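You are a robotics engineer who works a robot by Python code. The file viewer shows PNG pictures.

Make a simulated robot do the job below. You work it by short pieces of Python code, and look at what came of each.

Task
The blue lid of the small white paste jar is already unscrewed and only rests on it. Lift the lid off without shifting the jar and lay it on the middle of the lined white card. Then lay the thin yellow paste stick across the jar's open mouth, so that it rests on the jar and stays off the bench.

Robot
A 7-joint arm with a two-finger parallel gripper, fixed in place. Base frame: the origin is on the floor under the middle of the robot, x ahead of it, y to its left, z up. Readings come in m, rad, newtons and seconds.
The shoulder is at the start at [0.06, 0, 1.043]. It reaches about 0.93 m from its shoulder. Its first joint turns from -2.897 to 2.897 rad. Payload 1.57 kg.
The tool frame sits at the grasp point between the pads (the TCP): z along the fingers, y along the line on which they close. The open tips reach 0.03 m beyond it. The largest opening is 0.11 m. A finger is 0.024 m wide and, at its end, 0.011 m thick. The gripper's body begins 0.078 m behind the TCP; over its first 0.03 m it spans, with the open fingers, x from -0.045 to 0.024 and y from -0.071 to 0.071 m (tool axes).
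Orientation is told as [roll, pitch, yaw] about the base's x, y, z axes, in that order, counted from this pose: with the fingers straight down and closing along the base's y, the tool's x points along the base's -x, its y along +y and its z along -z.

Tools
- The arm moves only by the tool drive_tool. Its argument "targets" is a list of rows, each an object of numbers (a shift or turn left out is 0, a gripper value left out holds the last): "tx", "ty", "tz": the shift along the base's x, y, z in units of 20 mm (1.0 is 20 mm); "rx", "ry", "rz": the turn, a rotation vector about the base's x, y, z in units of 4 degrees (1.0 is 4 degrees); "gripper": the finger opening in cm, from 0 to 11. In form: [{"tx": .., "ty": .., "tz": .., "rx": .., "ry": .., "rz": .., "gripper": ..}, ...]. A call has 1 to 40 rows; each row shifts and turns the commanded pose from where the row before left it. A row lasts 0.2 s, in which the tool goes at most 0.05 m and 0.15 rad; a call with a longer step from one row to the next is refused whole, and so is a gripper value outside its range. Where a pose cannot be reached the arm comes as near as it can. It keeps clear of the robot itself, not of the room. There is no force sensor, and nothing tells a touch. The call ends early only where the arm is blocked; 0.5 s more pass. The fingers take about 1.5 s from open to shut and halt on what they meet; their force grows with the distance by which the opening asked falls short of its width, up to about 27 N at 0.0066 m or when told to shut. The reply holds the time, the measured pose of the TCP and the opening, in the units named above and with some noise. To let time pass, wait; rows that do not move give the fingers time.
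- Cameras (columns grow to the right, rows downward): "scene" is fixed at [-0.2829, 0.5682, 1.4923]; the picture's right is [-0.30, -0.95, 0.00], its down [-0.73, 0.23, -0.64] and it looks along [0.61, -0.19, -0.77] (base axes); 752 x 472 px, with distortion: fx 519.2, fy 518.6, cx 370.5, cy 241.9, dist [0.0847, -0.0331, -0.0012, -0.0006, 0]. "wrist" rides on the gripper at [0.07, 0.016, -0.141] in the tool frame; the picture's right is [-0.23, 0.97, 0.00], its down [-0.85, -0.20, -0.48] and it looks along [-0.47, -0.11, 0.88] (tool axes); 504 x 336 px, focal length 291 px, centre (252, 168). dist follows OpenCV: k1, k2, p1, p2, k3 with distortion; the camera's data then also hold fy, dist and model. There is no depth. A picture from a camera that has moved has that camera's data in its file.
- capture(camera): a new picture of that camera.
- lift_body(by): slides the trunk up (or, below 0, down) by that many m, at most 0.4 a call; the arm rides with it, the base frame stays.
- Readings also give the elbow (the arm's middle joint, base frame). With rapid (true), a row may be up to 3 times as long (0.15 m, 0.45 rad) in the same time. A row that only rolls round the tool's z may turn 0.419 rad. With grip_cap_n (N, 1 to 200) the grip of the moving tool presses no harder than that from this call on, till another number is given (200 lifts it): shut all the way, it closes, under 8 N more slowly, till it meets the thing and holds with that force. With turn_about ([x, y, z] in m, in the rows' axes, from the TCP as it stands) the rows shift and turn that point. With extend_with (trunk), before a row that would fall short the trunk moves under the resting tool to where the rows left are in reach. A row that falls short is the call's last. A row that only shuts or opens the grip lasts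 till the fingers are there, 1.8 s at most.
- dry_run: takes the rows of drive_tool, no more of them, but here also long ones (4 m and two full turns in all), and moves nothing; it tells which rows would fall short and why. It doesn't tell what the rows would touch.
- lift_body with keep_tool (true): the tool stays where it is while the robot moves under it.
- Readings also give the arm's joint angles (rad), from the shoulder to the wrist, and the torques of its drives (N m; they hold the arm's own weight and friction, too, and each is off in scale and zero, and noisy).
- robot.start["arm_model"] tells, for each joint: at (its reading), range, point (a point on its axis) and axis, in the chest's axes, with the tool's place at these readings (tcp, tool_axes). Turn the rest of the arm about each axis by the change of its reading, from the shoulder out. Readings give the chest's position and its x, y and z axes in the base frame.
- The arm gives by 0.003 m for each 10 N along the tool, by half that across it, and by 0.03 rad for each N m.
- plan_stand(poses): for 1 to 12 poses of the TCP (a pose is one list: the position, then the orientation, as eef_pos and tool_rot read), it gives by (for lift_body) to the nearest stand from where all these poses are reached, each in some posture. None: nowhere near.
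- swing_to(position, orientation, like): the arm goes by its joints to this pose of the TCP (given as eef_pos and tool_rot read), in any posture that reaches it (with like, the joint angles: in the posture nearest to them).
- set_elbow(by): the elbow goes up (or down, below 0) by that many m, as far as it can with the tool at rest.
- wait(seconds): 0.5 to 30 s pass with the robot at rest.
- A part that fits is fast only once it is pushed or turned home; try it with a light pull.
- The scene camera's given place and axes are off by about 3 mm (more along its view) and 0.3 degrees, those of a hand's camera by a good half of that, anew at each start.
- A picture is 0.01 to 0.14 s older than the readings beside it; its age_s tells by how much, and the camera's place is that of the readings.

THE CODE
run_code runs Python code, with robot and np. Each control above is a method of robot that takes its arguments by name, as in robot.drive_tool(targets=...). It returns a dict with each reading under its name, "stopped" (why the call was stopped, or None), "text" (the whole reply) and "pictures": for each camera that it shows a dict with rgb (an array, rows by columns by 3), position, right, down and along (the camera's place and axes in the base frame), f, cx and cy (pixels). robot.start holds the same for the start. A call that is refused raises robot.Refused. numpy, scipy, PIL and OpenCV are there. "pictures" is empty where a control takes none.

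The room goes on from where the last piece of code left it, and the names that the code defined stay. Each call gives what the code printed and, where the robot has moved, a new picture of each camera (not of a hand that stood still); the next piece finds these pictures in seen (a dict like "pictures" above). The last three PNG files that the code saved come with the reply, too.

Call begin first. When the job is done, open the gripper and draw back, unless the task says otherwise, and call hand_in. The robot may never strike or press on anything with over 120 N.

Request:
begin()

```text
The code runs in /workdir/runs/start0.
time_s: 0.0
eef_pos: [0.3948, 0.3598, 1.067]
tool_rot: [0.0, -0.001, 0.0]
gripper_width: 0.1101
joint angles: [-0.787, -0.129, 0.984, 0.714, -0.213, 1.573, 1.002]
joint torques: [-0.62, -11.37, -20.43, -5.3, -0.09, -0.04, 0.03]
elbow: [0.1457, 0.0873, 1.2754]
trunk travel left (down, up): [-0.45, 0.14]
chest position: [0.0005, -0.0001, 1.043]
chest axes: [[1.0, 0.0, 0.0], [0.0, 1.0, -0.0001], [0.0, 0.0001, 1.0]]
at 0 s; pictures: scene, wrist
```

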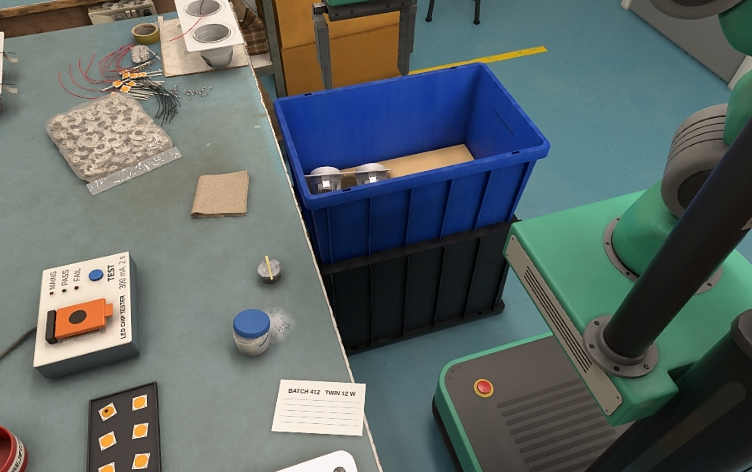

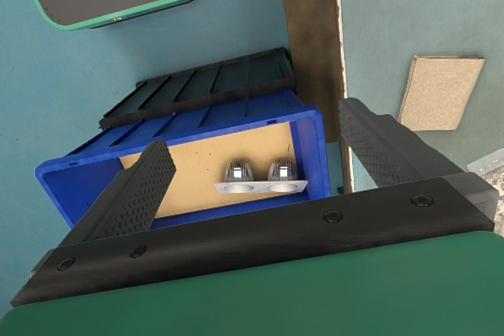

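```python
import cv2, json
from PIL import Image
s=robot.start
for k,v in s.items():
    if k!='pictures': print(k, v)
for c,p in s['pictures'].items():
    print(c,{k:v for k,v in p.items() if k!='rgb'}, p['rgb'].shape)
im=s['pictures']['scene']['rgb']
Image.fromarray(im[220:472,190:400]).resize((840,1008),Image.BICUBIC).save('a.png')
```

```text
stopped None
text time_s: 0.0
eef_pos: [0.3948, 0.3598, 1.067]
tool_rot: [0.0, -0.001, 0.0]
gripper_width: 0.1101
joint angles: [-0.787, -0.129, 0.984, 0.714, -0.213, 1.573, 1.002]
joint torques: [-0.62, -11.37, -20.43, -5.3, -0.09, -0.04, 0.03]
elbow: [0.1457, 0.0873, 1.2754]
trunk travel left (down, up): [-0.45, 0.14]
chest position: [0.0005, -0.0001, 1.043]
chest axes: [[1.0, 0.0, 0.0], [0.0, 1.0, -0.0001], [0.0, 0.0001, 1.0]]
time_s 0.0
eef_pos [0.3948, 0.3598, 1.067]
tool_rot [0.0, -0.001, 0.0]
gripper_width 0.1101
joint angles [-0.787, -0.129, 0.984, 0.714, -0.213, 1.573, 1.002]
joint torques [-0.62, -11.37, -20.43, -5.3, -0.09, -0.04, 0.03]
elbow [0.1457, 0.0873, 1.2754]
trunk travel left (down, up) [-0.45, 0.14]
chest position [0.0005, -0.0001, 1.043]
chest axes [[1.0, 0.0, 0.0], [0.0, 1.0, -0.0001], [0.0, 0.0001, 1.0]]
arm_model {'at': [-0.78784, -0.12881, 0.98454, 0.71332, -0.21345, 1.57254, 1.0013], 'range': [[-2.86234, 2.86234], [-1.46608, 2.05949], [-0.45379, 1.65806], [0.03491, 2.56563], [-1.46608, 1.46608], [-2.00713, 2.00713], [-3.00197, 3.00197]], 'point': [[0.06, -0.0001, -0.164], [0.06, -0.0001, 0.0001], [0.0458, -0.0144, 0.1552], [0.1463, 0.0866, 0.2297], [0.3529, 0.2941, 0.2674], [0.3945, 0.3592, 0.2675], [0.3946, 0.3592, 0.1975]], 'axis': [[0.0, 0.0001, -1.0], [-0.7088, 0.7054, 0.0001], [-0.7088, 0.7054, 0.0001], [-0.7088, 0.7054, 0.0001], [0.0012, 0.0014, -1.0], [-0.8421, 0.5392, -0.0003], [0.0003, -0.0001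, -1.0]], 'slides': [False, False, False, False, False, False, False], 'tcp': [0.3946, 0.3592, 0.0245], 'tool_axes': [[-1.0, 0.0, -0.0003], [0.0, 1.0, -0.0001], [0.0003, -0.0001, -1.0]]}
scene {'position': array([-0.2829,  0.5682,  1.4923]), 'right': array([-0.3034, -0.9529,  0.    ]), 'down': array([-0.7342,  0.2338, -0.6374]), 'along': array([ 0.6073, -0.1934, -0.7706]), 'f': 519.2, 'cx': 370.5, 'cy': 241.9, 'fy': 518.6, 'dist': array([ 0.0847, -0.0331, -0.0012, -0.0006,  0.    ]), 'model': 'radial', 'age_s': 0.049} (472, 752, 3)
wrist {'position': array([0.3243, 0.3784, 1.2089]), 'right': array([ 0.2269,  0.9739, -0.0026]), 'down': array([ 0.8549, -0.1979,  0.4795]), 'along': array([ 0.4665, -0.1111, -0.8775]), 'f': 290.7, 'cx': 252.0, 'cy': 168.0, 'age_s': 0.047} (336, 504, 3)
at 0 s; pictures: a.png
```

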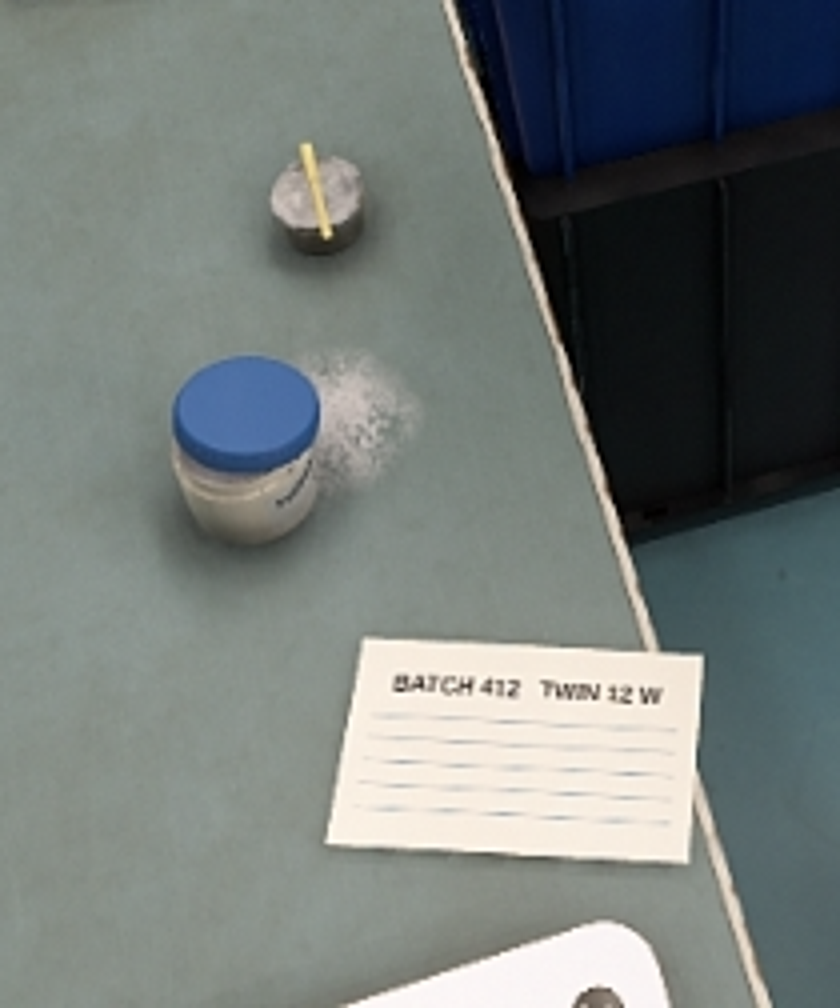

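```python
from scipy.spatial.transform import Rotation as Rot
np.set_printoptions(precision=4,suppress=True)
def ray(p,u,v):
    K=np.array([[p['f'],0,p['cx']],[0,p.get('fy',p['f']),p['cy']],[0,0,1.]])
    d=np.array(p.get('dist',np.zeros(5)),float)
    x,y=cv2.undistortPoints(np.array([[[u,v]]],float),K,d)[0,0]
    r=x*np.array(p['right'])+y*np.array(p['down'])+np.array(p['along'])
    return np.array(p['position']),r/np.linalg.norm(r)
def onz(p,u,v,z):
    o,r=ray(p,u,v); return o+r*(z-o[2])/r[2]
def proj(p,X):
    X=np.atleast_2d(X)-np.array(p['position'])
    c=np.stack([X@p['right'],X@p['down'],X@p['along']],1)
    K=np.array([[p['f'],0,p['cx']],[0,p.get('fy',p['f']),p['cy']],[0,0,1.]])
    d=np.array(p.get('dist',np.zeros(5)),float)
    return cv2.projectPoints(c,np.zeros(3),np.zeros(3),K,d)[0][:,0]
def tri(obs):
    A=np.zeros((3,3));b=np.zeros(3);R=[]
    for p,u,v in obs:
        o,r=ray(p,u,v);M=np.eye(3)-np.outer(r,r);A+=M;b+=M@o;R.append((o,M))
    X=np.linalg.solve(A,b)
    return X,[round(float(np.linalg.norm(M@(X-o))),4) for o,M in R]
S0=s['pictures']['scene'];W0=s['pictures']['wrist']
for a,b in [((246,213),(414,56)),((191,214),(485,58)),((199,176),(457,130)),((247,170),(397,127))]:
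    print(tri([(S0,*a),(W0,*b)]))
for z in (0.75,0.8,0.85):
  print(z,[onz(S0,u,v,z) for u,v in [(252,345),(270,276),(319,407)]])
```

```text
(array([0.4341, 0.5902, 0.7619]), [0.0016, 0.0016])
(array([0.4591, 0.688 , 0.7652]), [0.0016, 0.0016])
(array([0.5686, 0.6639, 0.7584]), [0.0022, 0.0022])
(array([0.5378, 0.5662, 0.7719]), [0.0021, 0.0021])
0.75 [array([0.1568, 0.6251, 0.75  ]), array([0.2815, 0.5734, 0.75  ]), array([0.0266, 0.5484, 0.75  ])]
0.8 [array([0.1272, 0.6212, 0.8   ]), array([0.2435, 0.5731, 0.8   ]), array([0.0057, 0.5498, 0.8   ])]
0.85 [array([0.0976, 0.6174, 0.85  ]), array([0.2054, 0.5727, 0.85  ]), array([-0.0151,  0.5511,  0.85  ])]
at 0 s; pictures: none, as the robot has not moved
```

```python
R0=np.diag([-1.,1,-1])
cur={'r':s}
def toR(rpy): return Rot.from_euler('xyz',rpy).as_matrix()@R0
def st(r=None):
    r=r or cur['r']
    print('t',r['time_s'],'pos',r['eef_pos'],'rot',r['tool_rot'],'w',r['gripper_width'],'stopped',r['stopped'],'q',r['joint angles'],'elbow',r['elbow'])
def rows_to(pos,rpy=None,step=0.03,rstep=0.1,grip=None,frm=None):
    r=cur['r']; p0=np.array(r['eef_pos']); e0=r['tool_rot']
    if frm is not None: p0,e0=np.array(frm[0]),frm[1]
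    d=np.array(pos)-p0
    rv=np.zeros(3) if rpy is None else Rot.from_matrix(toR(rpy)@toR(e0).T).as_rotvec()
    n=int(max(1,np.ceil(np.linalg.norm(d)/step),np.ceil(np.linalg.norm(rv)/rstep)))
    rows=[]
    for i in range(n):
        row=dict(zip(['tx','ty','tz'],(d/n/0.02).tolist()));row.update(zip(['rx','ry','rz'],(np.degrees(rv)/n/4).tolist()))
        if grip is not None: row['gripper']=grip
        rows.append(row)
    return rows
def go(pos,rpy=None,step=0.03,rstep=0.1,grip=None,**kw):
    rows=rows_to(pos,rpy,step,rstep,grip)
    for i in range(0,len(rows),40):
        cur['r']=robot.drive_tool(targets=rows[i:i+40],**kw)
        if cur['r']['stopped']: break
    st(); return cur['r']
def cap(c):
    r=robot.capture(camera=c); return r['pictures'][c]
def crop(p,box,k,name):
    x0,y0,x1,y1=box
    Image.fromarray(p['rgb'][y0:y1,x0:x1]).resize(((x1-x0)*k,(y1-y0)*k),Image.BICUBIC).save(name)
print(robot.dry_run(targets=rows_to([0.17,0.6,0.98],[0,0,0]))['text'])
```

```text
every row is in reach
at 0 s; pictures: scene, wrist
```

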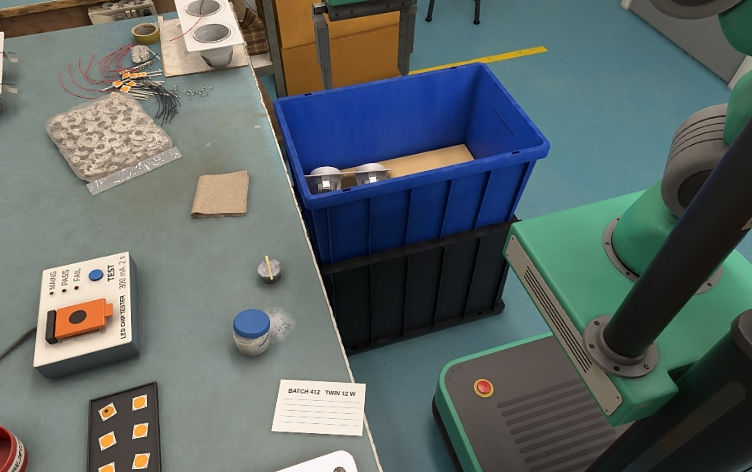

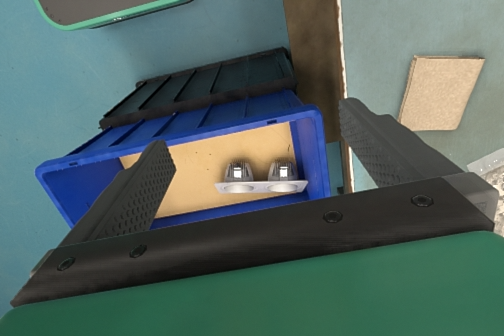

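```python
go([0.19,0.6,0.96],[0,0,0])
W1=cap('wrist');print({k:v for k,v in W1.items() if k!='rgb'})
crop(W1,(0,0,504,336),2,'a.png')
```

```text
t 3.0 pos [0.1899, 0.5993, 0.9602] rot [-0.002, -0.001, 0.0] w 0.1101 stopped None q [-1.36, 0.546, 0.808, 0.274, 0.023, 1.515, 1.337] elbow [0.1093, 0.2381, 1.188]
{'position': array([0.1191, 0.617 , 1.1004]), 'right': array([ 0.2274,  0.9738, -0.0016]), 'down': array([ 0.854 , -0.1986,  0.4809]), 'along': array([ 0.4679, -0.1108, -0.8768]), 'f': 290.7, 'cx': 252.0, 'cy': 168.0, 'age_s': 0.019}
at 3 s; pictures: scene, wrist, a.png
```

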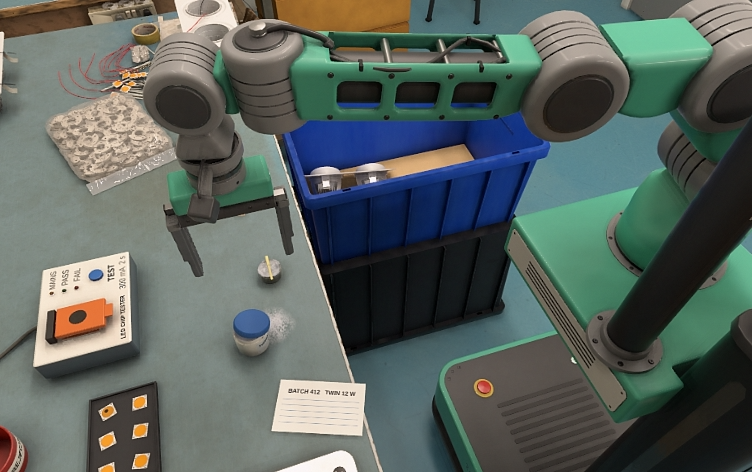

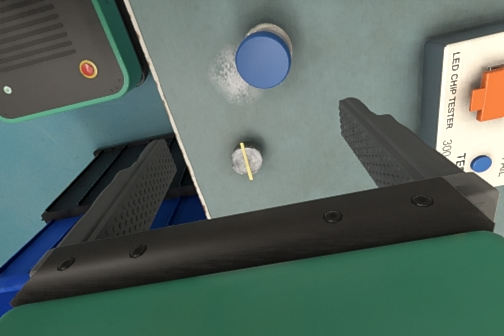

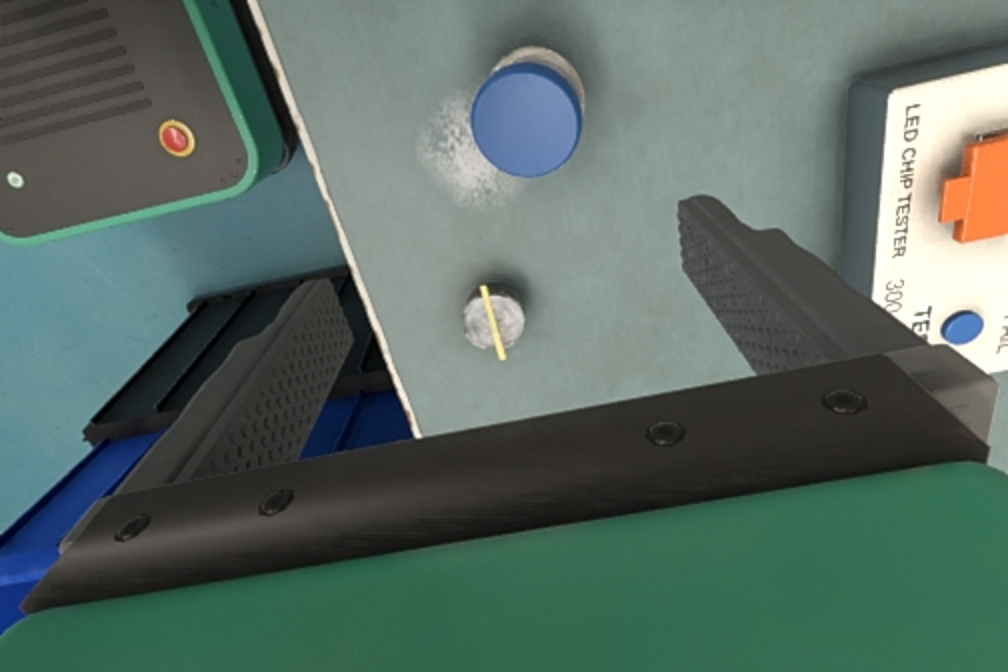

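```python
V={'1':W1}
go([0.21,0.575,0.885],[0,0,0]);V['2']=cap('wrist')
go([0.13,0.62,0.89],[0,0,0]);V['3']=cap('wrist')
go([0.03,0.57,0.92],[0,0,0]);V['4']=cap('wrist')
for k in '234': crop(V[k],(0,0,504,336),2,f'v{k}.png')
```

```text
t 4.0 pos [0.2098, 0.576, 0.885] rot [0.0, -0.001, 0.0] w 0.1101 stopped None q [-1.316, 0.438, 1.0, 0.379, -0.002, 1.326, 1.316] elbow [0.1161, 0.2217, 1.1816]
t 5.3 pos [0.131, 0.6184, 0.8912] rot [-0.002, -0.002, 0.0] w 0.1101 stopped None q [-1.459, 0.623, 0.819, 0.297, 0.01, 1.403, 1.449] elbow [0.0907, 0.2487, 1.1614]
t 6.6 pos [0.0308, 0.57, 0.9182] rot [0.006, 0.004, -0.002] w 0.1101 stopped None q [-1.62, 0.248, 1.04, 0.494, -0.01, 1.353, 1.634] elbow [0.0526, 0.1978, 1.2049]
at 7 s; pictures: scene, wrist, v2.png, v3.png, v4.png
```

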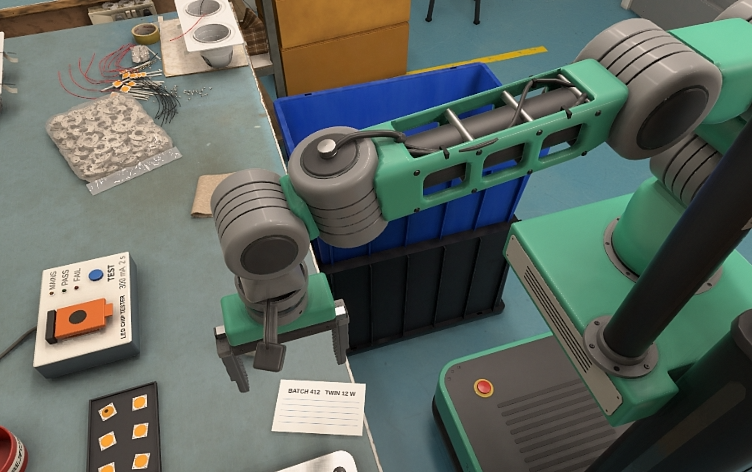

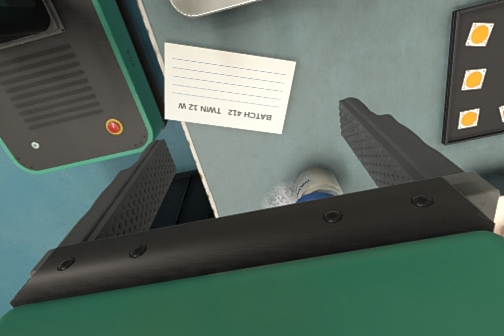

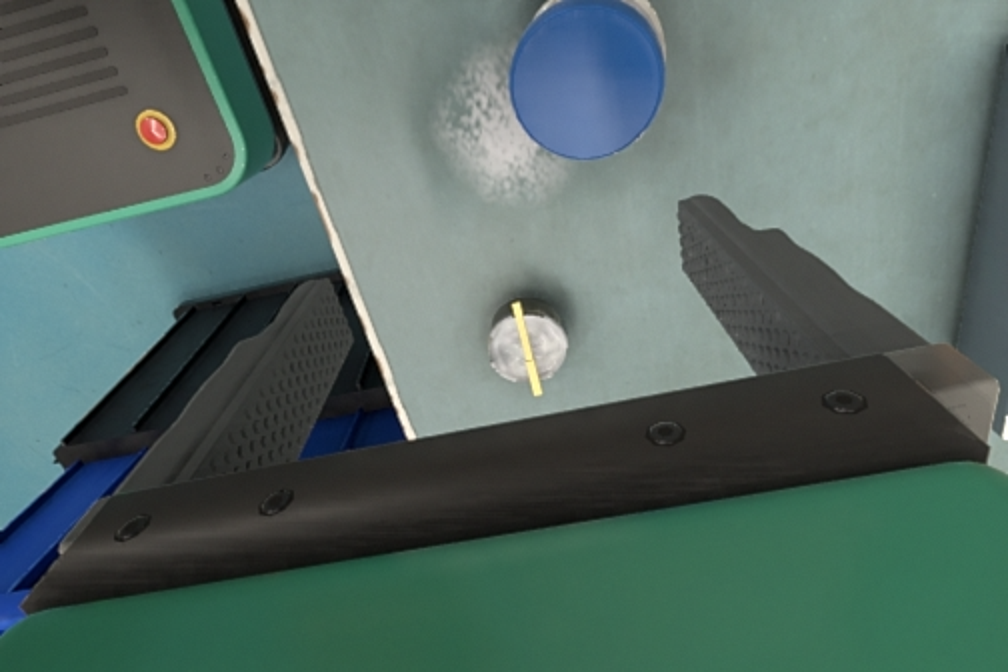

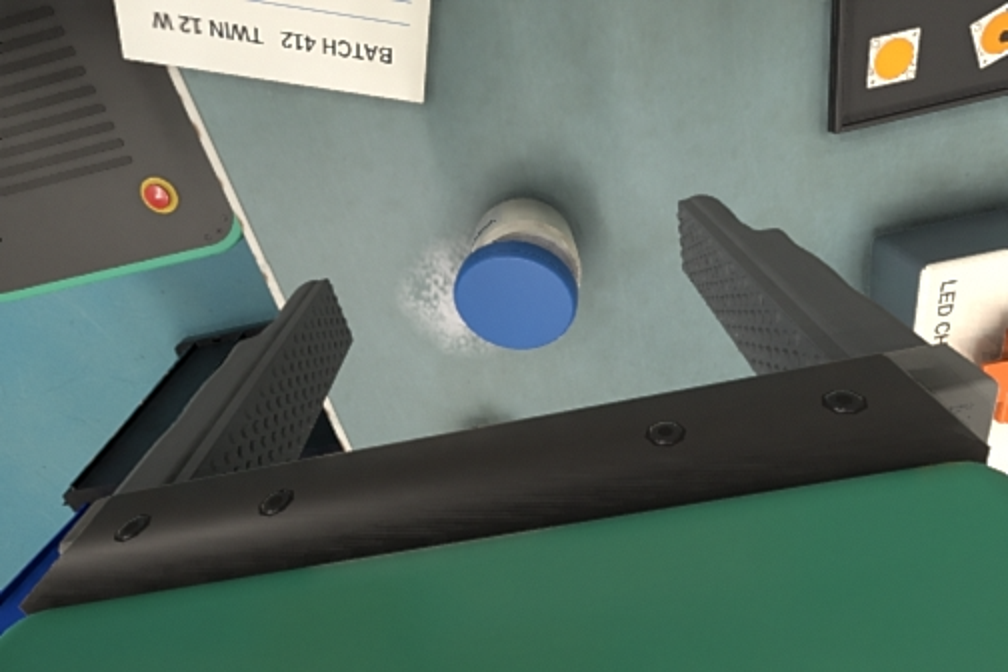

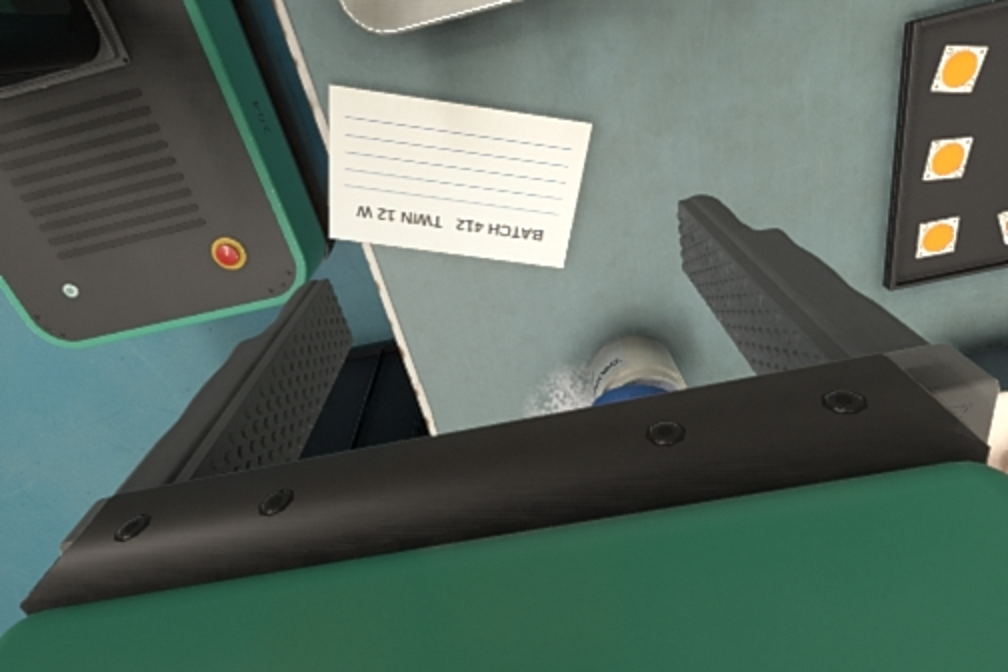

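```python
from scipy.optimize import least_squares
def blue_contour(p,c,rad=60,K=4):
    u,v=int(c[0]),int(c[1]);x0=max(0,u-rad);y0=max(0,v-rad)
    im=p['rgb'][y0:v+rad,x0:u+rad].astype(np.float32)
    im=cv2.resize(im,None,fx=K,fy=K,interpolation=cv2.INTER_CUBIC)
    f=(im[...,2]-0.5*(im[...,0]+im[...,1]))/(im.sum(2)/3+20)
    m=(f>0.27).astype(np.uint8)
    n,l,stt,_=cv2.connectedComponentsWithStats(m)
    k=l[(v-y0)*K,(u-x0)*K]
    cs,_=cv2.findContours((l==k).astype(np.uint8),cv2.RETR_EXTERNAL,cv2.CHAIN_APPROX_NONE)
    c=max(cs,key=len)[:,0].astype(float)
    c=(c+0.5)/K-0.5+[x0,y0]
    return c[c[:,1]>1][::6]
th=np.linspace(0,2*np.pi,120,endpoint=False)
def circ(x,y,z,r): return np.stack([x+r*np.cos(th),y+r*np.sin(th),np.full_like(th,z)],1)
def cylres(q,data):
    x,y,zt,h,r=q;out=[]
    for p,c in data:
        pts=proj(p,np.vstack([circ(x,y,zt,r),circ(x,y,zt-h,r)])).astype(np.float32)
        hull=cv2.convexHull(pts)
        out+= [cv2.pointPolygonTest(hull,(float(a),float(b)),True) for a,b in c]
    return np.array(out)
data=[(V['1'],blue_contour(V['1'],(263,60))),(V['2'],blue_contour(V['2'],(293,42))),(V['3'],blue_contour(V['3'],(258,148))),(S0,blue_contour(S0,(251,322)))]
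for d in (data[:3],data):
    f=least_squares(cylres,[0.135,0.62,0.81,0.01,0.025],args=(d,),diff_step=None,x_scale=0.001,jac=lambda q,d:np.stack([(cylres(q+e*1e-4,d)-cylres(q-e*1e-4,d))/2e-4 for e in np.eye(5)],1))
    print(f.x,np.std(f.fun))
h=lambda u,v:(u/2-0.25,v/2-0.25)
print('card')
sc=lambda u,v:(190+u/4-0.375,220+v/4-0.375)
print(tri([(V['4'],*h(564,268)),(V['3'],*h(424,102)),(S0,*sc(363,637))]),tri([(V['4'],*h(564,268)),(V['3'],*h(424,102))]))
print(tri([(V['4'],*h(329,237)),(V['3'],*h(124,59)),(S0,*sc(704,655))]),tri([(V['4'],*h(329,237)),(V['3'],*h(124,59))]))
print(tri([(V['4'],*h(330,85)),(S0,*sc(689,863))]))
print(tri([(V['4'],*h(592,123)),(S0,*sc(327,843))]))
print('stick')
print(tri([(V['1'],*h(483,286)),(V['2'],*h(516,303)),(S0,*sc(328,238))]))
print(tri([(V['1'],*h(503,359)),(V['2'],*h(538,395)),(S0,*sc(306,144))]))
```

```text
[ 0.1654  0.6166  0.8    -0.      0.0268] 0.9294260951913029
[ 0.1654  0.6166  0.8001 -0.      0.0268] 0.9193599635357386
card
(array([0.0844, 0.594 , 0.7561]), [0.0012, 0.0011, 0.0008]) (array([0.0839, 0.5945, 0.7589]), [0.0009, 0.0009])
(array([0.038 , 0.4733, 0.7555]), [0.0008, 0.0005, 0.0003]) (array([0.0382, 0.4727, 0.7545]), [0.0007, 0.0007])
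(array([-0.0333,  0.5012,  0.756 ]), [0.0001, 0.0001])
(array([0.0131, 0.6207, 0.7546]), [0.0008, 0.0008])
stick
(array([0.2556, 0.5712, 0.775 ]), [0.0001, 0.0006, 0.0007])
(array([0.3095, 0.5709, 0.7741]), [0.0002, 0.001, 0.0009])
at 7 s; pictures: none, as the robot has not moved
```

```python
def fit(fun,q0,*a):
    n=len(q0)
    return least_squares(fun,q0,args=a,x_scale=0.001,jac=lambda q,*a:np.stack([(fun(q+e*1e-4,*a)-fun(q-e*1e-4,*a))/2e-4 for e in np.eye(n)],1),loss='soft_l1',f_scale=0.5)
for d in (data[:3],data):
    f=fit(cylres,[0.165,0.617,0.806,0.012,0.025],d);print(f.x,np.std(f.fun))
def overlay(p,c,pts_list,rad=45,K=6):
    u,v=int(c[0]),int(c[1]);x0=max(0,u-rad);y0=max(0,v-rad)
    im=cv2.resize(p['rgb'][y0:y0+2*rad,x0:x0+2*rad],None,fx=K,fy=K,interpolation=cv2.INTER_CUBIC).copy()
    for pts,col in pts_list:
        for a,b in pts: cv2.circle(im,(int((a-x0+0.5)*K),int((b-y0+0.5)*K)),1,col,-1)
    return im
x,y,zt,hh,r=f.x
ims=[overlay(p,c.mean(0),[(c,(255,0,0)),(proj(p,circ(x,y,zt,r)),(0,255,0)),(proj(p,circ(x,y,zt-hh,r)),(255,255,0))]) for p,c in data]
Image.fromarray(np.vstack([np.hstack(ims[:2]),np.hstack(ims[2:])])).save('a.png')
```

```text
[0.1652 0.6165 0.8014 0.     0.0267] 0.9428304142284827
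[0.1653 0.6165 0.8006 0.     0.0267] 0.9260106716949782
at 7 s; pictures: a.png
```

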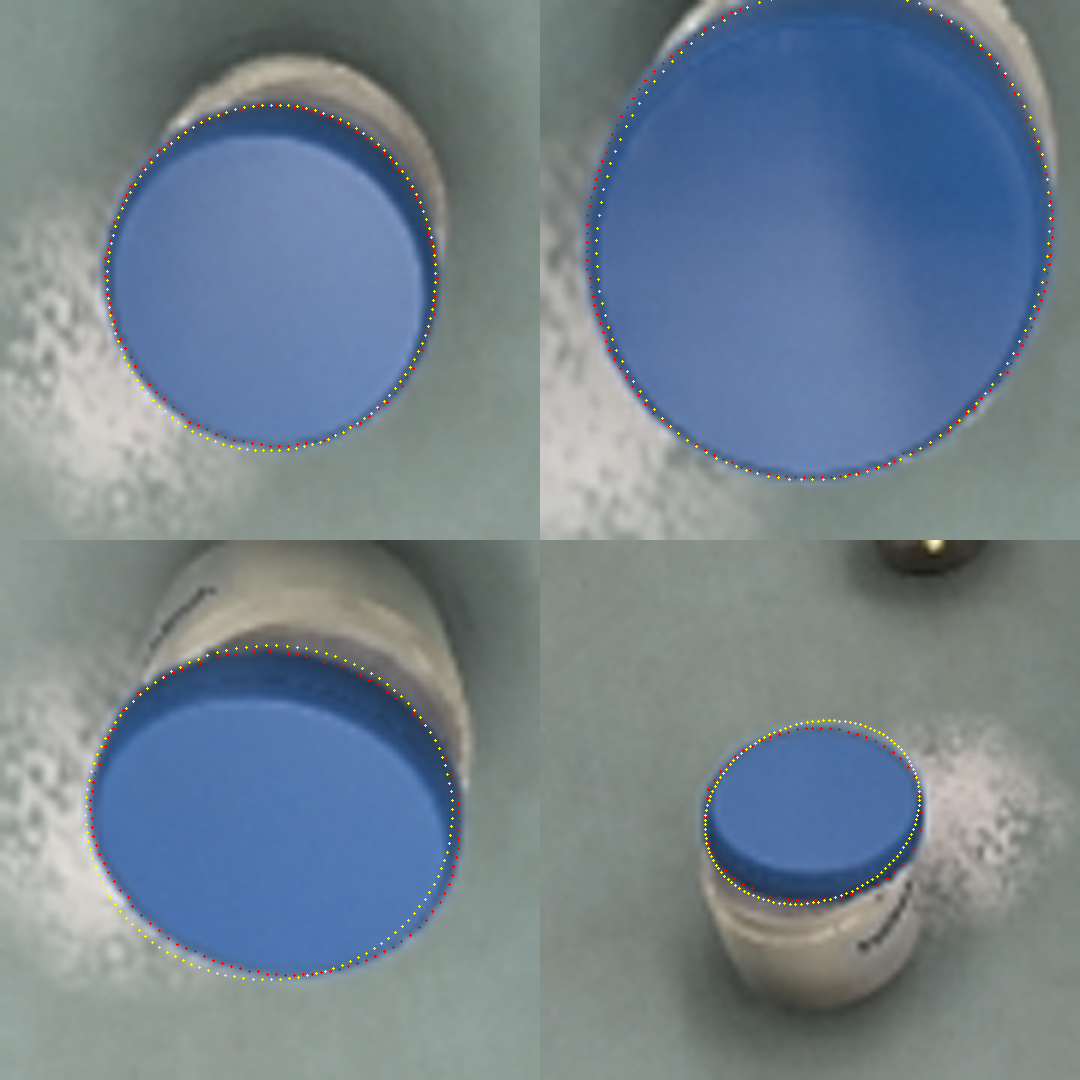

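```python
def tcirc(q,dz,r):
    x,y,zt,hh,_,ax,ay=q[:7]
    Rm=Rot.from_rotvec([ax*20,ay*20,0]).as_matrix()
    return circ(0,0,dz,r)@Rm.T+[x,y,zt]
def cylres2(q,data):
    out=[]
    for p,c in data:
        pts=proj(p,np.vstack([tcirc(q,0,q[4]-0.0015),tcirc(q,-0.0015,q[4]),tcirc(q,-q[3],q[4])])).astype(np.float32)
        hull=cv2.convexHull(pts)
        out+= [cv2.pointPolygonTest(hull,(float(a),float(b)),True) for a,b in c]
    return np.array(out)
for d in (data[:3],data):
    f=fit(cylres2,[0.165,0.617,0.806,0.012,0.025,0,0],d);print(f.x,np.degrees(f.x[5:]*20),np.std(f.fun))
q=f.x
ims=[overlay(p,c.mean(0),[(proj(p,tcirc(q,0,q[4]-0.0015)),(0,255,0)),(proj(p,tcirc(q,-q[3],q[4])),(255,255,0))]) for p,c in data]
Image.fromarray(np.vstack([np.hstack(ims[:2]),np.hstack(ims[2:])])).save('a.png')
```

```text
[0.1659 0.6156 0.8022 0.0042 0.027  0.0092 0.0054] [10.4943  6.2081] 0.6072635268883988
[0.1659 0.6156 0.8019 0.0042 0.0271 0.0093 0.0055] [10.6065  6.3118] 0.5690419907302846
at 7 s; pictures: a.png
```

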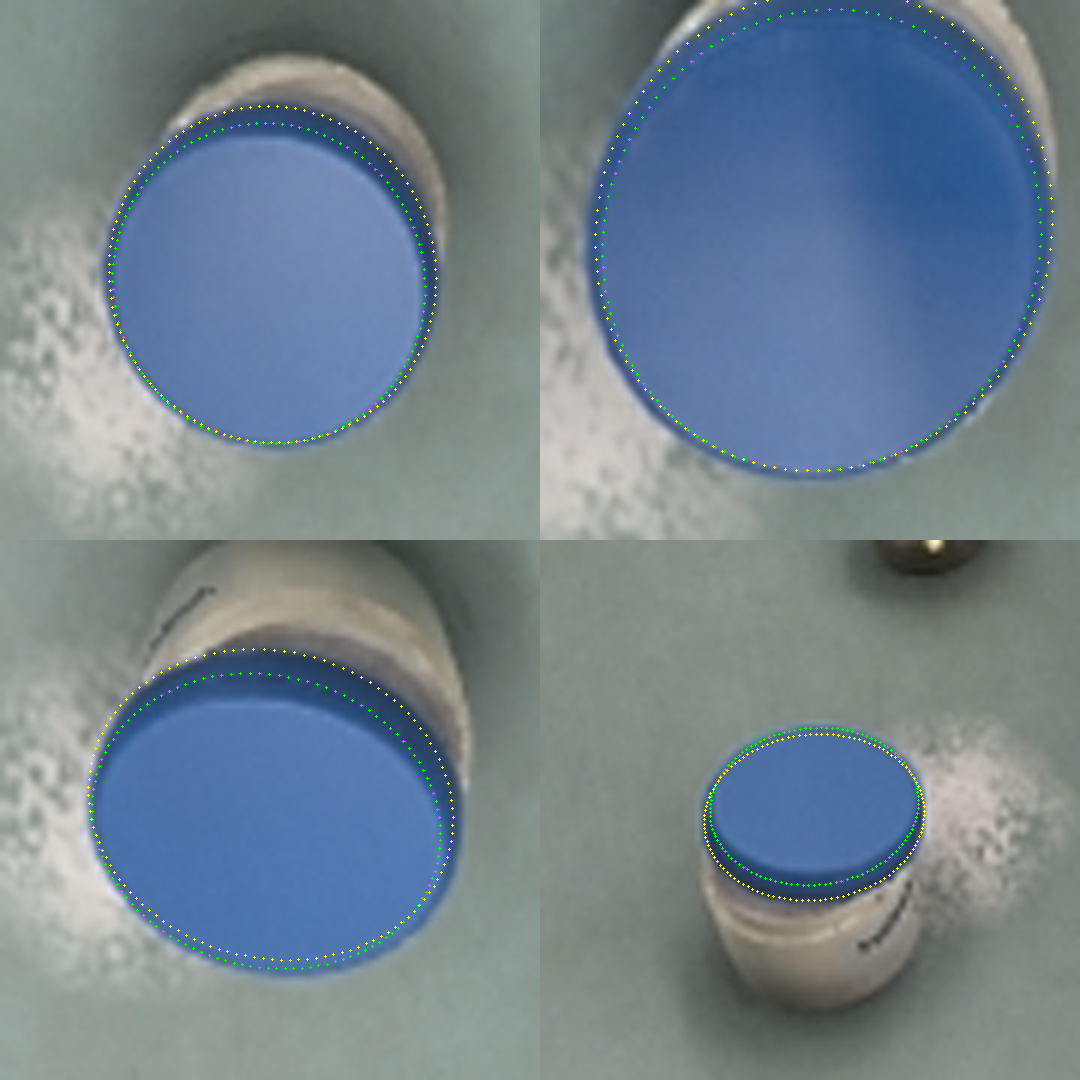

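```python
def top_contour(p,c,rad=60,K=4):
    u,v=int(c[0]),int(c[1]);x0=max(0,u-rad);y0=max(0,v-rad)
    im=p['rgb'][y0:v+rad,x0:u+rad].astype(np.float32)
    im=cv2.resize(im,None,fx=K,fy=K,interpolation=cv2.INTER_CUBIC)
    f=(im[...,2]-0.5*(im[...,0]+im[...,1]))/(im.sum(2)/3+20)
    b=im[(v-y0)*K,(u-x0)*K,2]
    m=((f>0.25)&(im[...,2]>0.83*b)).astype(np.uint8)
    m=cv2.morphologyEx(m,cv2.MORPH_OPEN,np.ones((7,7),np.uint8))
    n,l,stt,_=cv2.connectedComponentsWithStats(m)
    k=l[(v-y0)*K,(u-x0)*K]
    cs,_=cv2.findContours((l==k).astype(np.uint8),cv2.RETR_EXTERNAL,cv2.CHAIN_APPROX_NONE)
    c=max(cs,key=len)[:,0].astype(float)
    c=(c+0.5)/K-0.5+[x0,y0]
    return c[c[:,1]>1][::6]
tops=[(V['1'],top_contour(V['1'],(263,60))),(V['3'],top_contour(V['3'],(258,148))),(S0,top_contour(S0,(251,320)))]
def sd(p,P,c):
    hull=cv2.convexHull(proj(p,P).astype(np.float32))
    return [cv2.pointPolygonTest(hull,(float(a),float(b)),True) for a,b in c]
def res3(q,data,tops):
    out=[]
    for p,c in data: out+=sd(p,np.vstack([tcirc(q,0,q[7]),tcirc(q,-(q[4]-q[7]),q[4]),tcirc(q,-q[3],q[4])]),c)
    for p,c in tops: out+=sd(p,tcirc(q,0,q[7]),c)
    return np.array(out)
f=fit(res3,[0.165,0.617,0.806,0.009,0.026,0.005,0.005,0.024],data,tops);q=f.x;print(f.x,np.degrees(f.x[5:7]*20),np.std(f.fun))
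ims=[overlay(p,c.mean(0),[(proj(p,tcirc(q,0,q[7])),(0,255,0)),(proj(p,tcirc(q,-q[3],q[4])),(255,255,0))]) for p,c in data]
Image.fromarray(np.vstack([np.hstack(ims[:2]),np.hstack(ims[2:])])).save('a.png')
for tgt in ([[0.07,0.60,0.86],[0,-0.6,0]],[[0.165,0.52,0.87],[0.0,-0.5,1.57]]):
    print(robot.dry_run(targets=rows_to(*tgt))['text'])
```

```text
[0.1665 0.6153 0.8043 0.0085 0.0268 0.0103 0.0092 0.0252] [11.8326 10.5471] 0.5818599865531441
would fall short: row 5, 6, 7 (row 5: the arm would meet the robot's body; short by 0.009 m and 0.07 rad; no clear posture reaches the last pose from here; it does with the tool turned by [0.0, 0.262, 0.0] rad about the base axes; with extend_with the robot looks for a place from which the rows are in reach)
every row is in reach
at 7 s; pictures: scene, wrist, a.png
```

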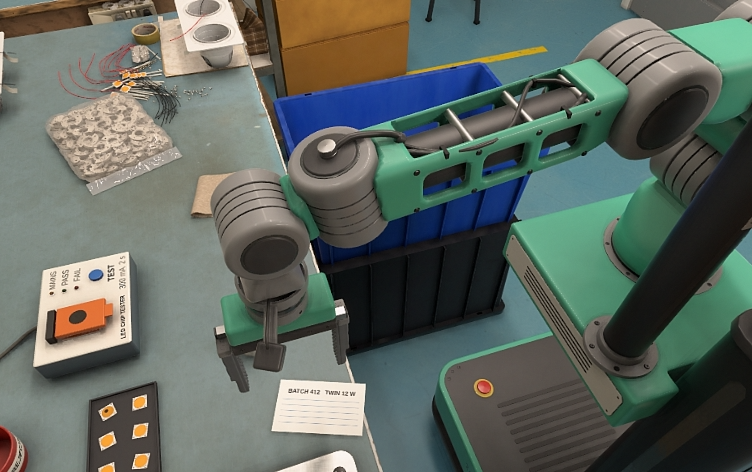

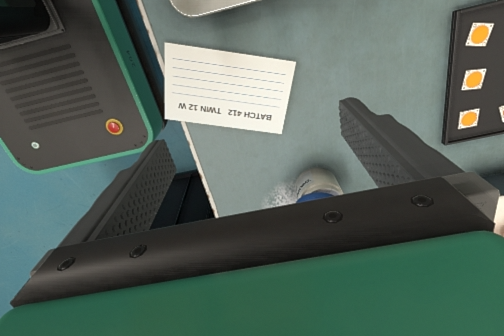

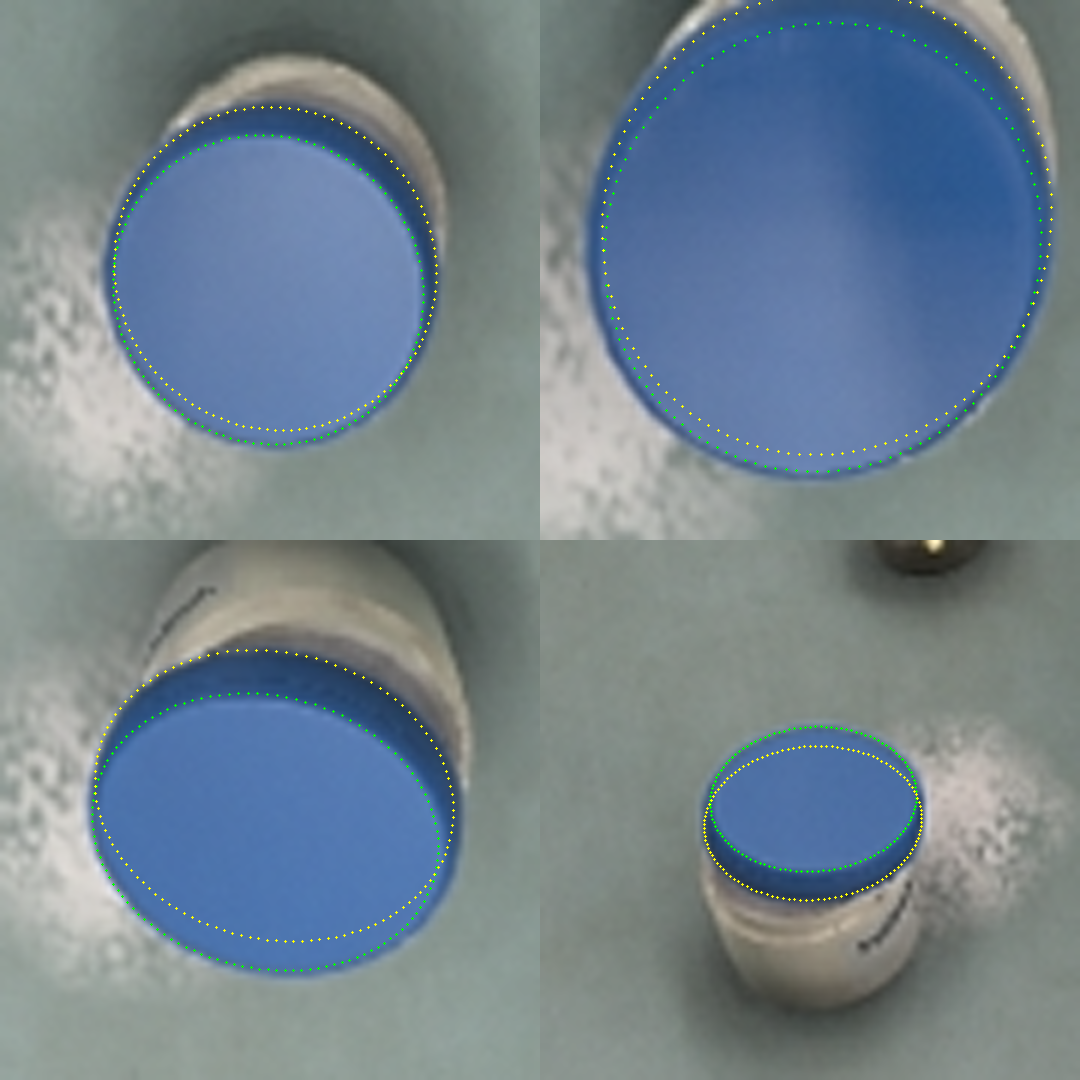

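```python
L=np.array([0.166,0.616,0.80])
def viewpose(yaw,pitch,back,z):
    return [L[0]-back*np.cos(yaw),L[1]-back*np.sin(yaw),z],[0,pitch,yaw]
for yaw in (0.8,1.2,1.57,2.2):
    tg=viewpose(yaw,-0.7,0.075,0.85)
    print(yaw,tg,robot.dry_run(targets=rows_to(*tg))['text'])
```

```text
0.8 ([np.float64(0.11374699679896261), np.float64(0.5621982931825358), 0.85], [0, -0.7, 0.8]) every row is in reach
1.2 ([np.float64(0.1388231684142495), np.float64(0.546097068552458), 0.85], [0, -0.7, 1.2]) every row is in reach
1.57 ([np.float64(0.16594027549669502), np.float64(0.5410000237801124), 0.85], [0, -0.7, 1.57]) every row is in reach
2.2 ([np.float64(0.21013758379415093), np.float64(0.5553627697135307), 0.85], [0, -0.7, 2.2]) every row is in reach
at 7 s; pictures: scene, wrist
```

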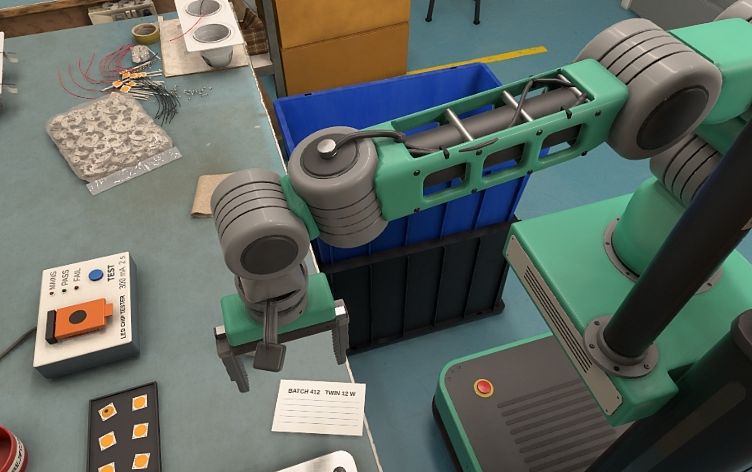

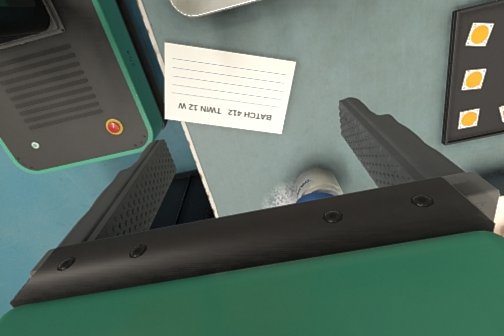

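```python
tg=viewpose(0.8,-0.7,0.075,0.85)
go([tg[0][0],tg[0][1],0.90],tg[1]);go(*tg)
V['5']=cap('wrist');c=proj(V['5'],L)[0];print(c)
Image.fromarray(overlay(V['5'],c,[],rad=70,K=6)).save('a.png')
```

```text
t 9.3 pos [0.1117, 0.5635, 0.9002] rot [0.0, -0.699, 0.805] w 0.1101 stopped None q [-1.801, -0.169, 1.236, 1.04, 0.665, 0.499, 0.51] elbow [0.0319, 0.1252, 1.2373]
t 10.2 pos [0.1145, 0.5599, 0.851] rot [-0.006, -0.698, 0.795] w 0.1101 stopped None q [-1.798, -0.094, 1.276, 1.028, 0.641, 0.424, 0.581] elbow [0.0275, 0.1412, 1.2176]
[259.314  139.2782]
at 10 s; pictures: scene, wrist, a.png
```

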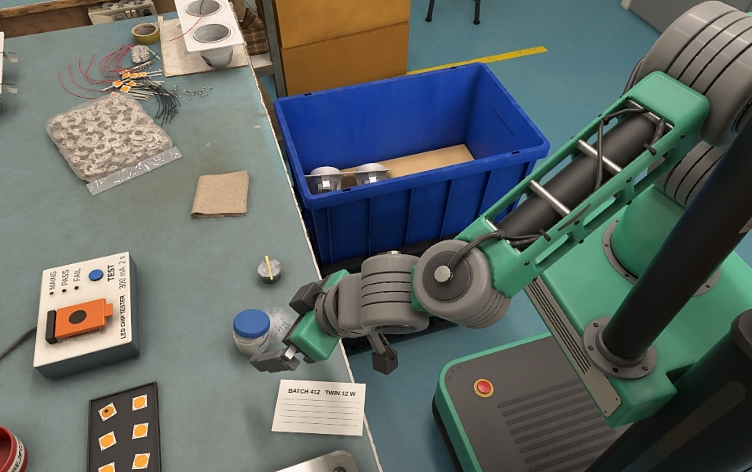

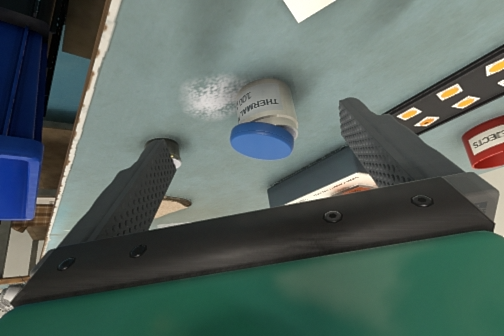

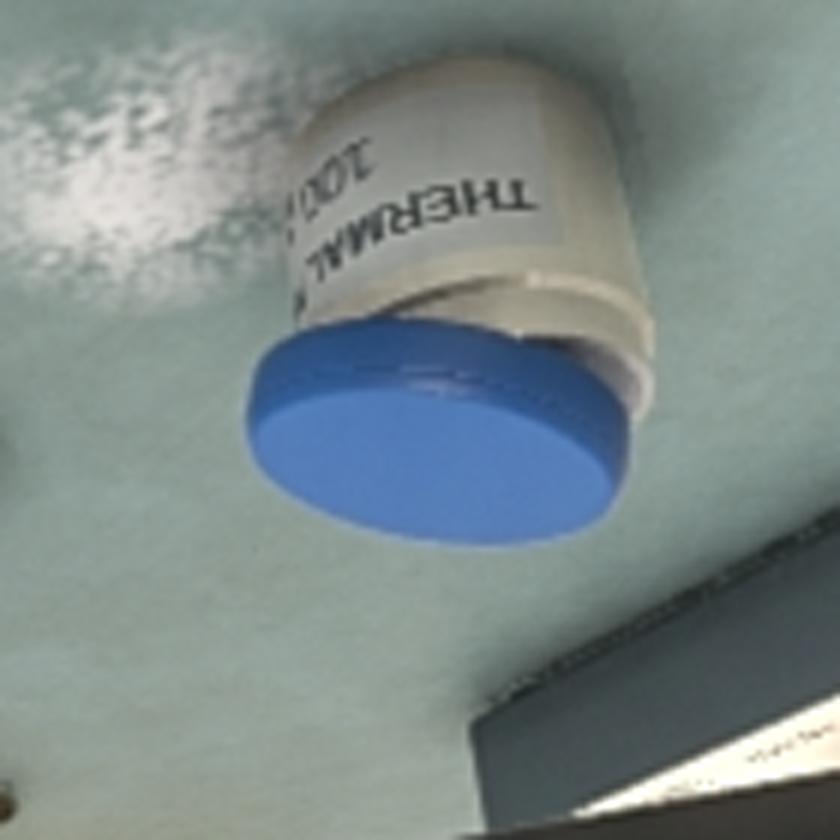

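```python
tg=viewpose(1.57,-0.7,0.08,0.86)
go([tg[0][0],tg[0][1],0.875],tg[1]);go(*tg)
V['6']=cap('wrist')
tg=viewpose(2.3,-0.6,0.07,0.865)
go([tg[0][0],tg[0][1],0.875],tg[1]);go(*tg)
V['7']=cap('wrist')
Image.fromarray(np.hstack([overlay(V[k],proj(V[k],L-[0,0,0.015])[0],[],rad=60,K=6)[::-1,::-1] for k in '67'])).save('a.png')
```

```text
t 12.3 pos [0.1667, 0.5387, 0.8747] rot [0.005, -0.706, 1.575] w 0.1101 stopped None q [-1.255, -0.436, 1.318, 1.333, -0.215, 0.243, -0.194] elbow [0.086, 0.0734, 1.2504]
t 12.9 pos [0.1649, 0.5346, 0.8602] rot [-0.003, -0.694, 1.569] w 0.1101 stopped None q [-1.264, -0.422, 1.332, 1.337, -0.195, 0.22, -0.194] elbow [0.0878, 0.0783, 1.2489]
t 15.1 pos [0.2121, 0.5645, 0.8744] rot [-0.002, -0.605, 2.296] w 0.1101 stopped None q [-0.972, 0.227, 1.018, 0.812, -0.829, 0.724, -0.648] elbow [0.1712, 0.162, 1.2054]
t 15.8 pos [0.2136, 0.5625, 0.8656] rot [0.001, -0.599, 2.302] w 0.1101 stopped None q [-0.974, 0.251, 1.025, 0.812, -0.808, 0.709, -0.682] elbow [0.1703, 0.1663, 1.2006]
at 16 s; pictures: scene, wrist, a.png
```

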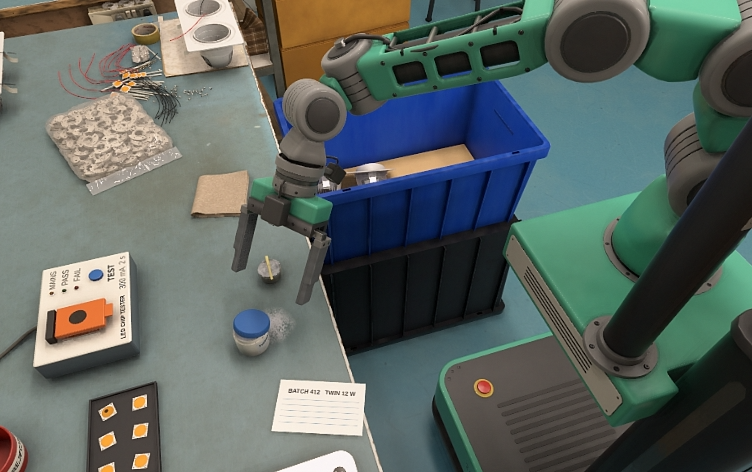

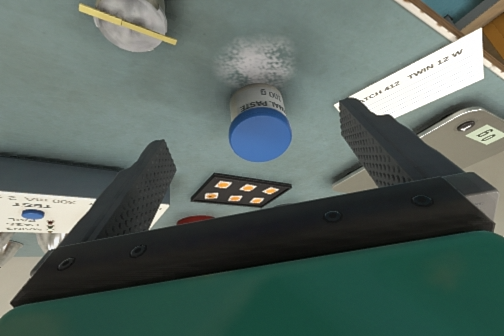

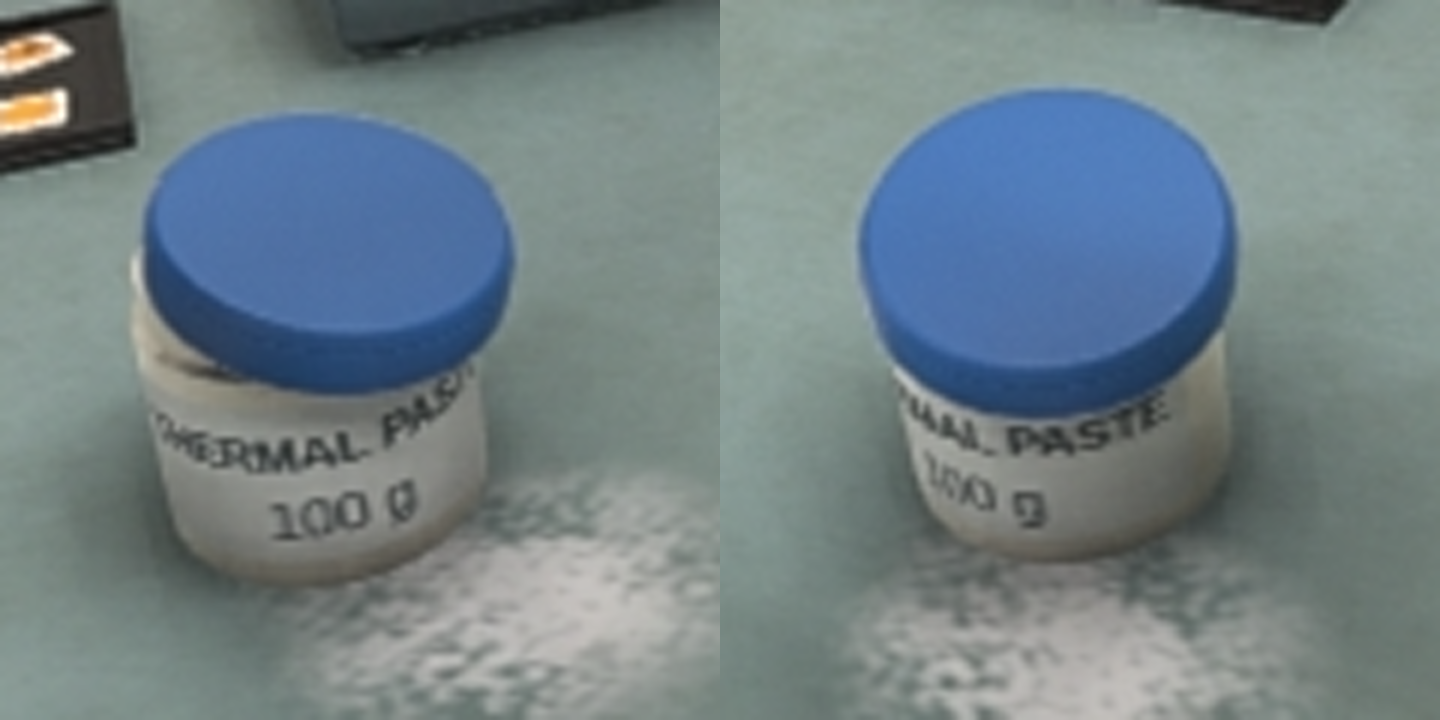

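```python
dw=data[:3]+[(V[k],blue_contour(V[k],proj(V[k],[0.1665,0.6153,0.804])[0])) for k in '567']
f=fit(res3,q,dw,tops[:2]);q=f.x;print(f.x,np.degrees(f.x[5:7]*20),np.std(f.fun))
J=np.array([0.161,0.620]);ZB=0.755
def show(q,J,rj=0.026,zs=0.787,zr=0.795,rn=0.0245):
    ims=[]
    for p,c in dw:
        ims.append(overlay(p,proj(p,L-[0,0,0.012])[0],[(proj(p,tcirc(q,0,q[7]))[::2],(0,255,0)),(proj(p,tcirc(q,-q[3],q[4]))[::2],(255,255,0)),(proj(p,circ(*J,ZB,rj))[::2],(255,0,0)),(proj(p,circ(*J,zs,rj))[::2],(255,0,0)),(proj(p,circ(*J,zr,rn))[::2],(255,0,255))],rad=50,K=5))
    Image.fromarray(np.vstack([np.hstack(ims[:3]),np.hstack(ims[3:])])).save('a.png')
show(q,J)
```

```text
[0.1656 0.6154 0.8081 0.0088 0.0262 0.0113 0.0099 0.0252] [12.9167 11.3511] 0.7251590265780948
at 16 s; pictures: a.png
```

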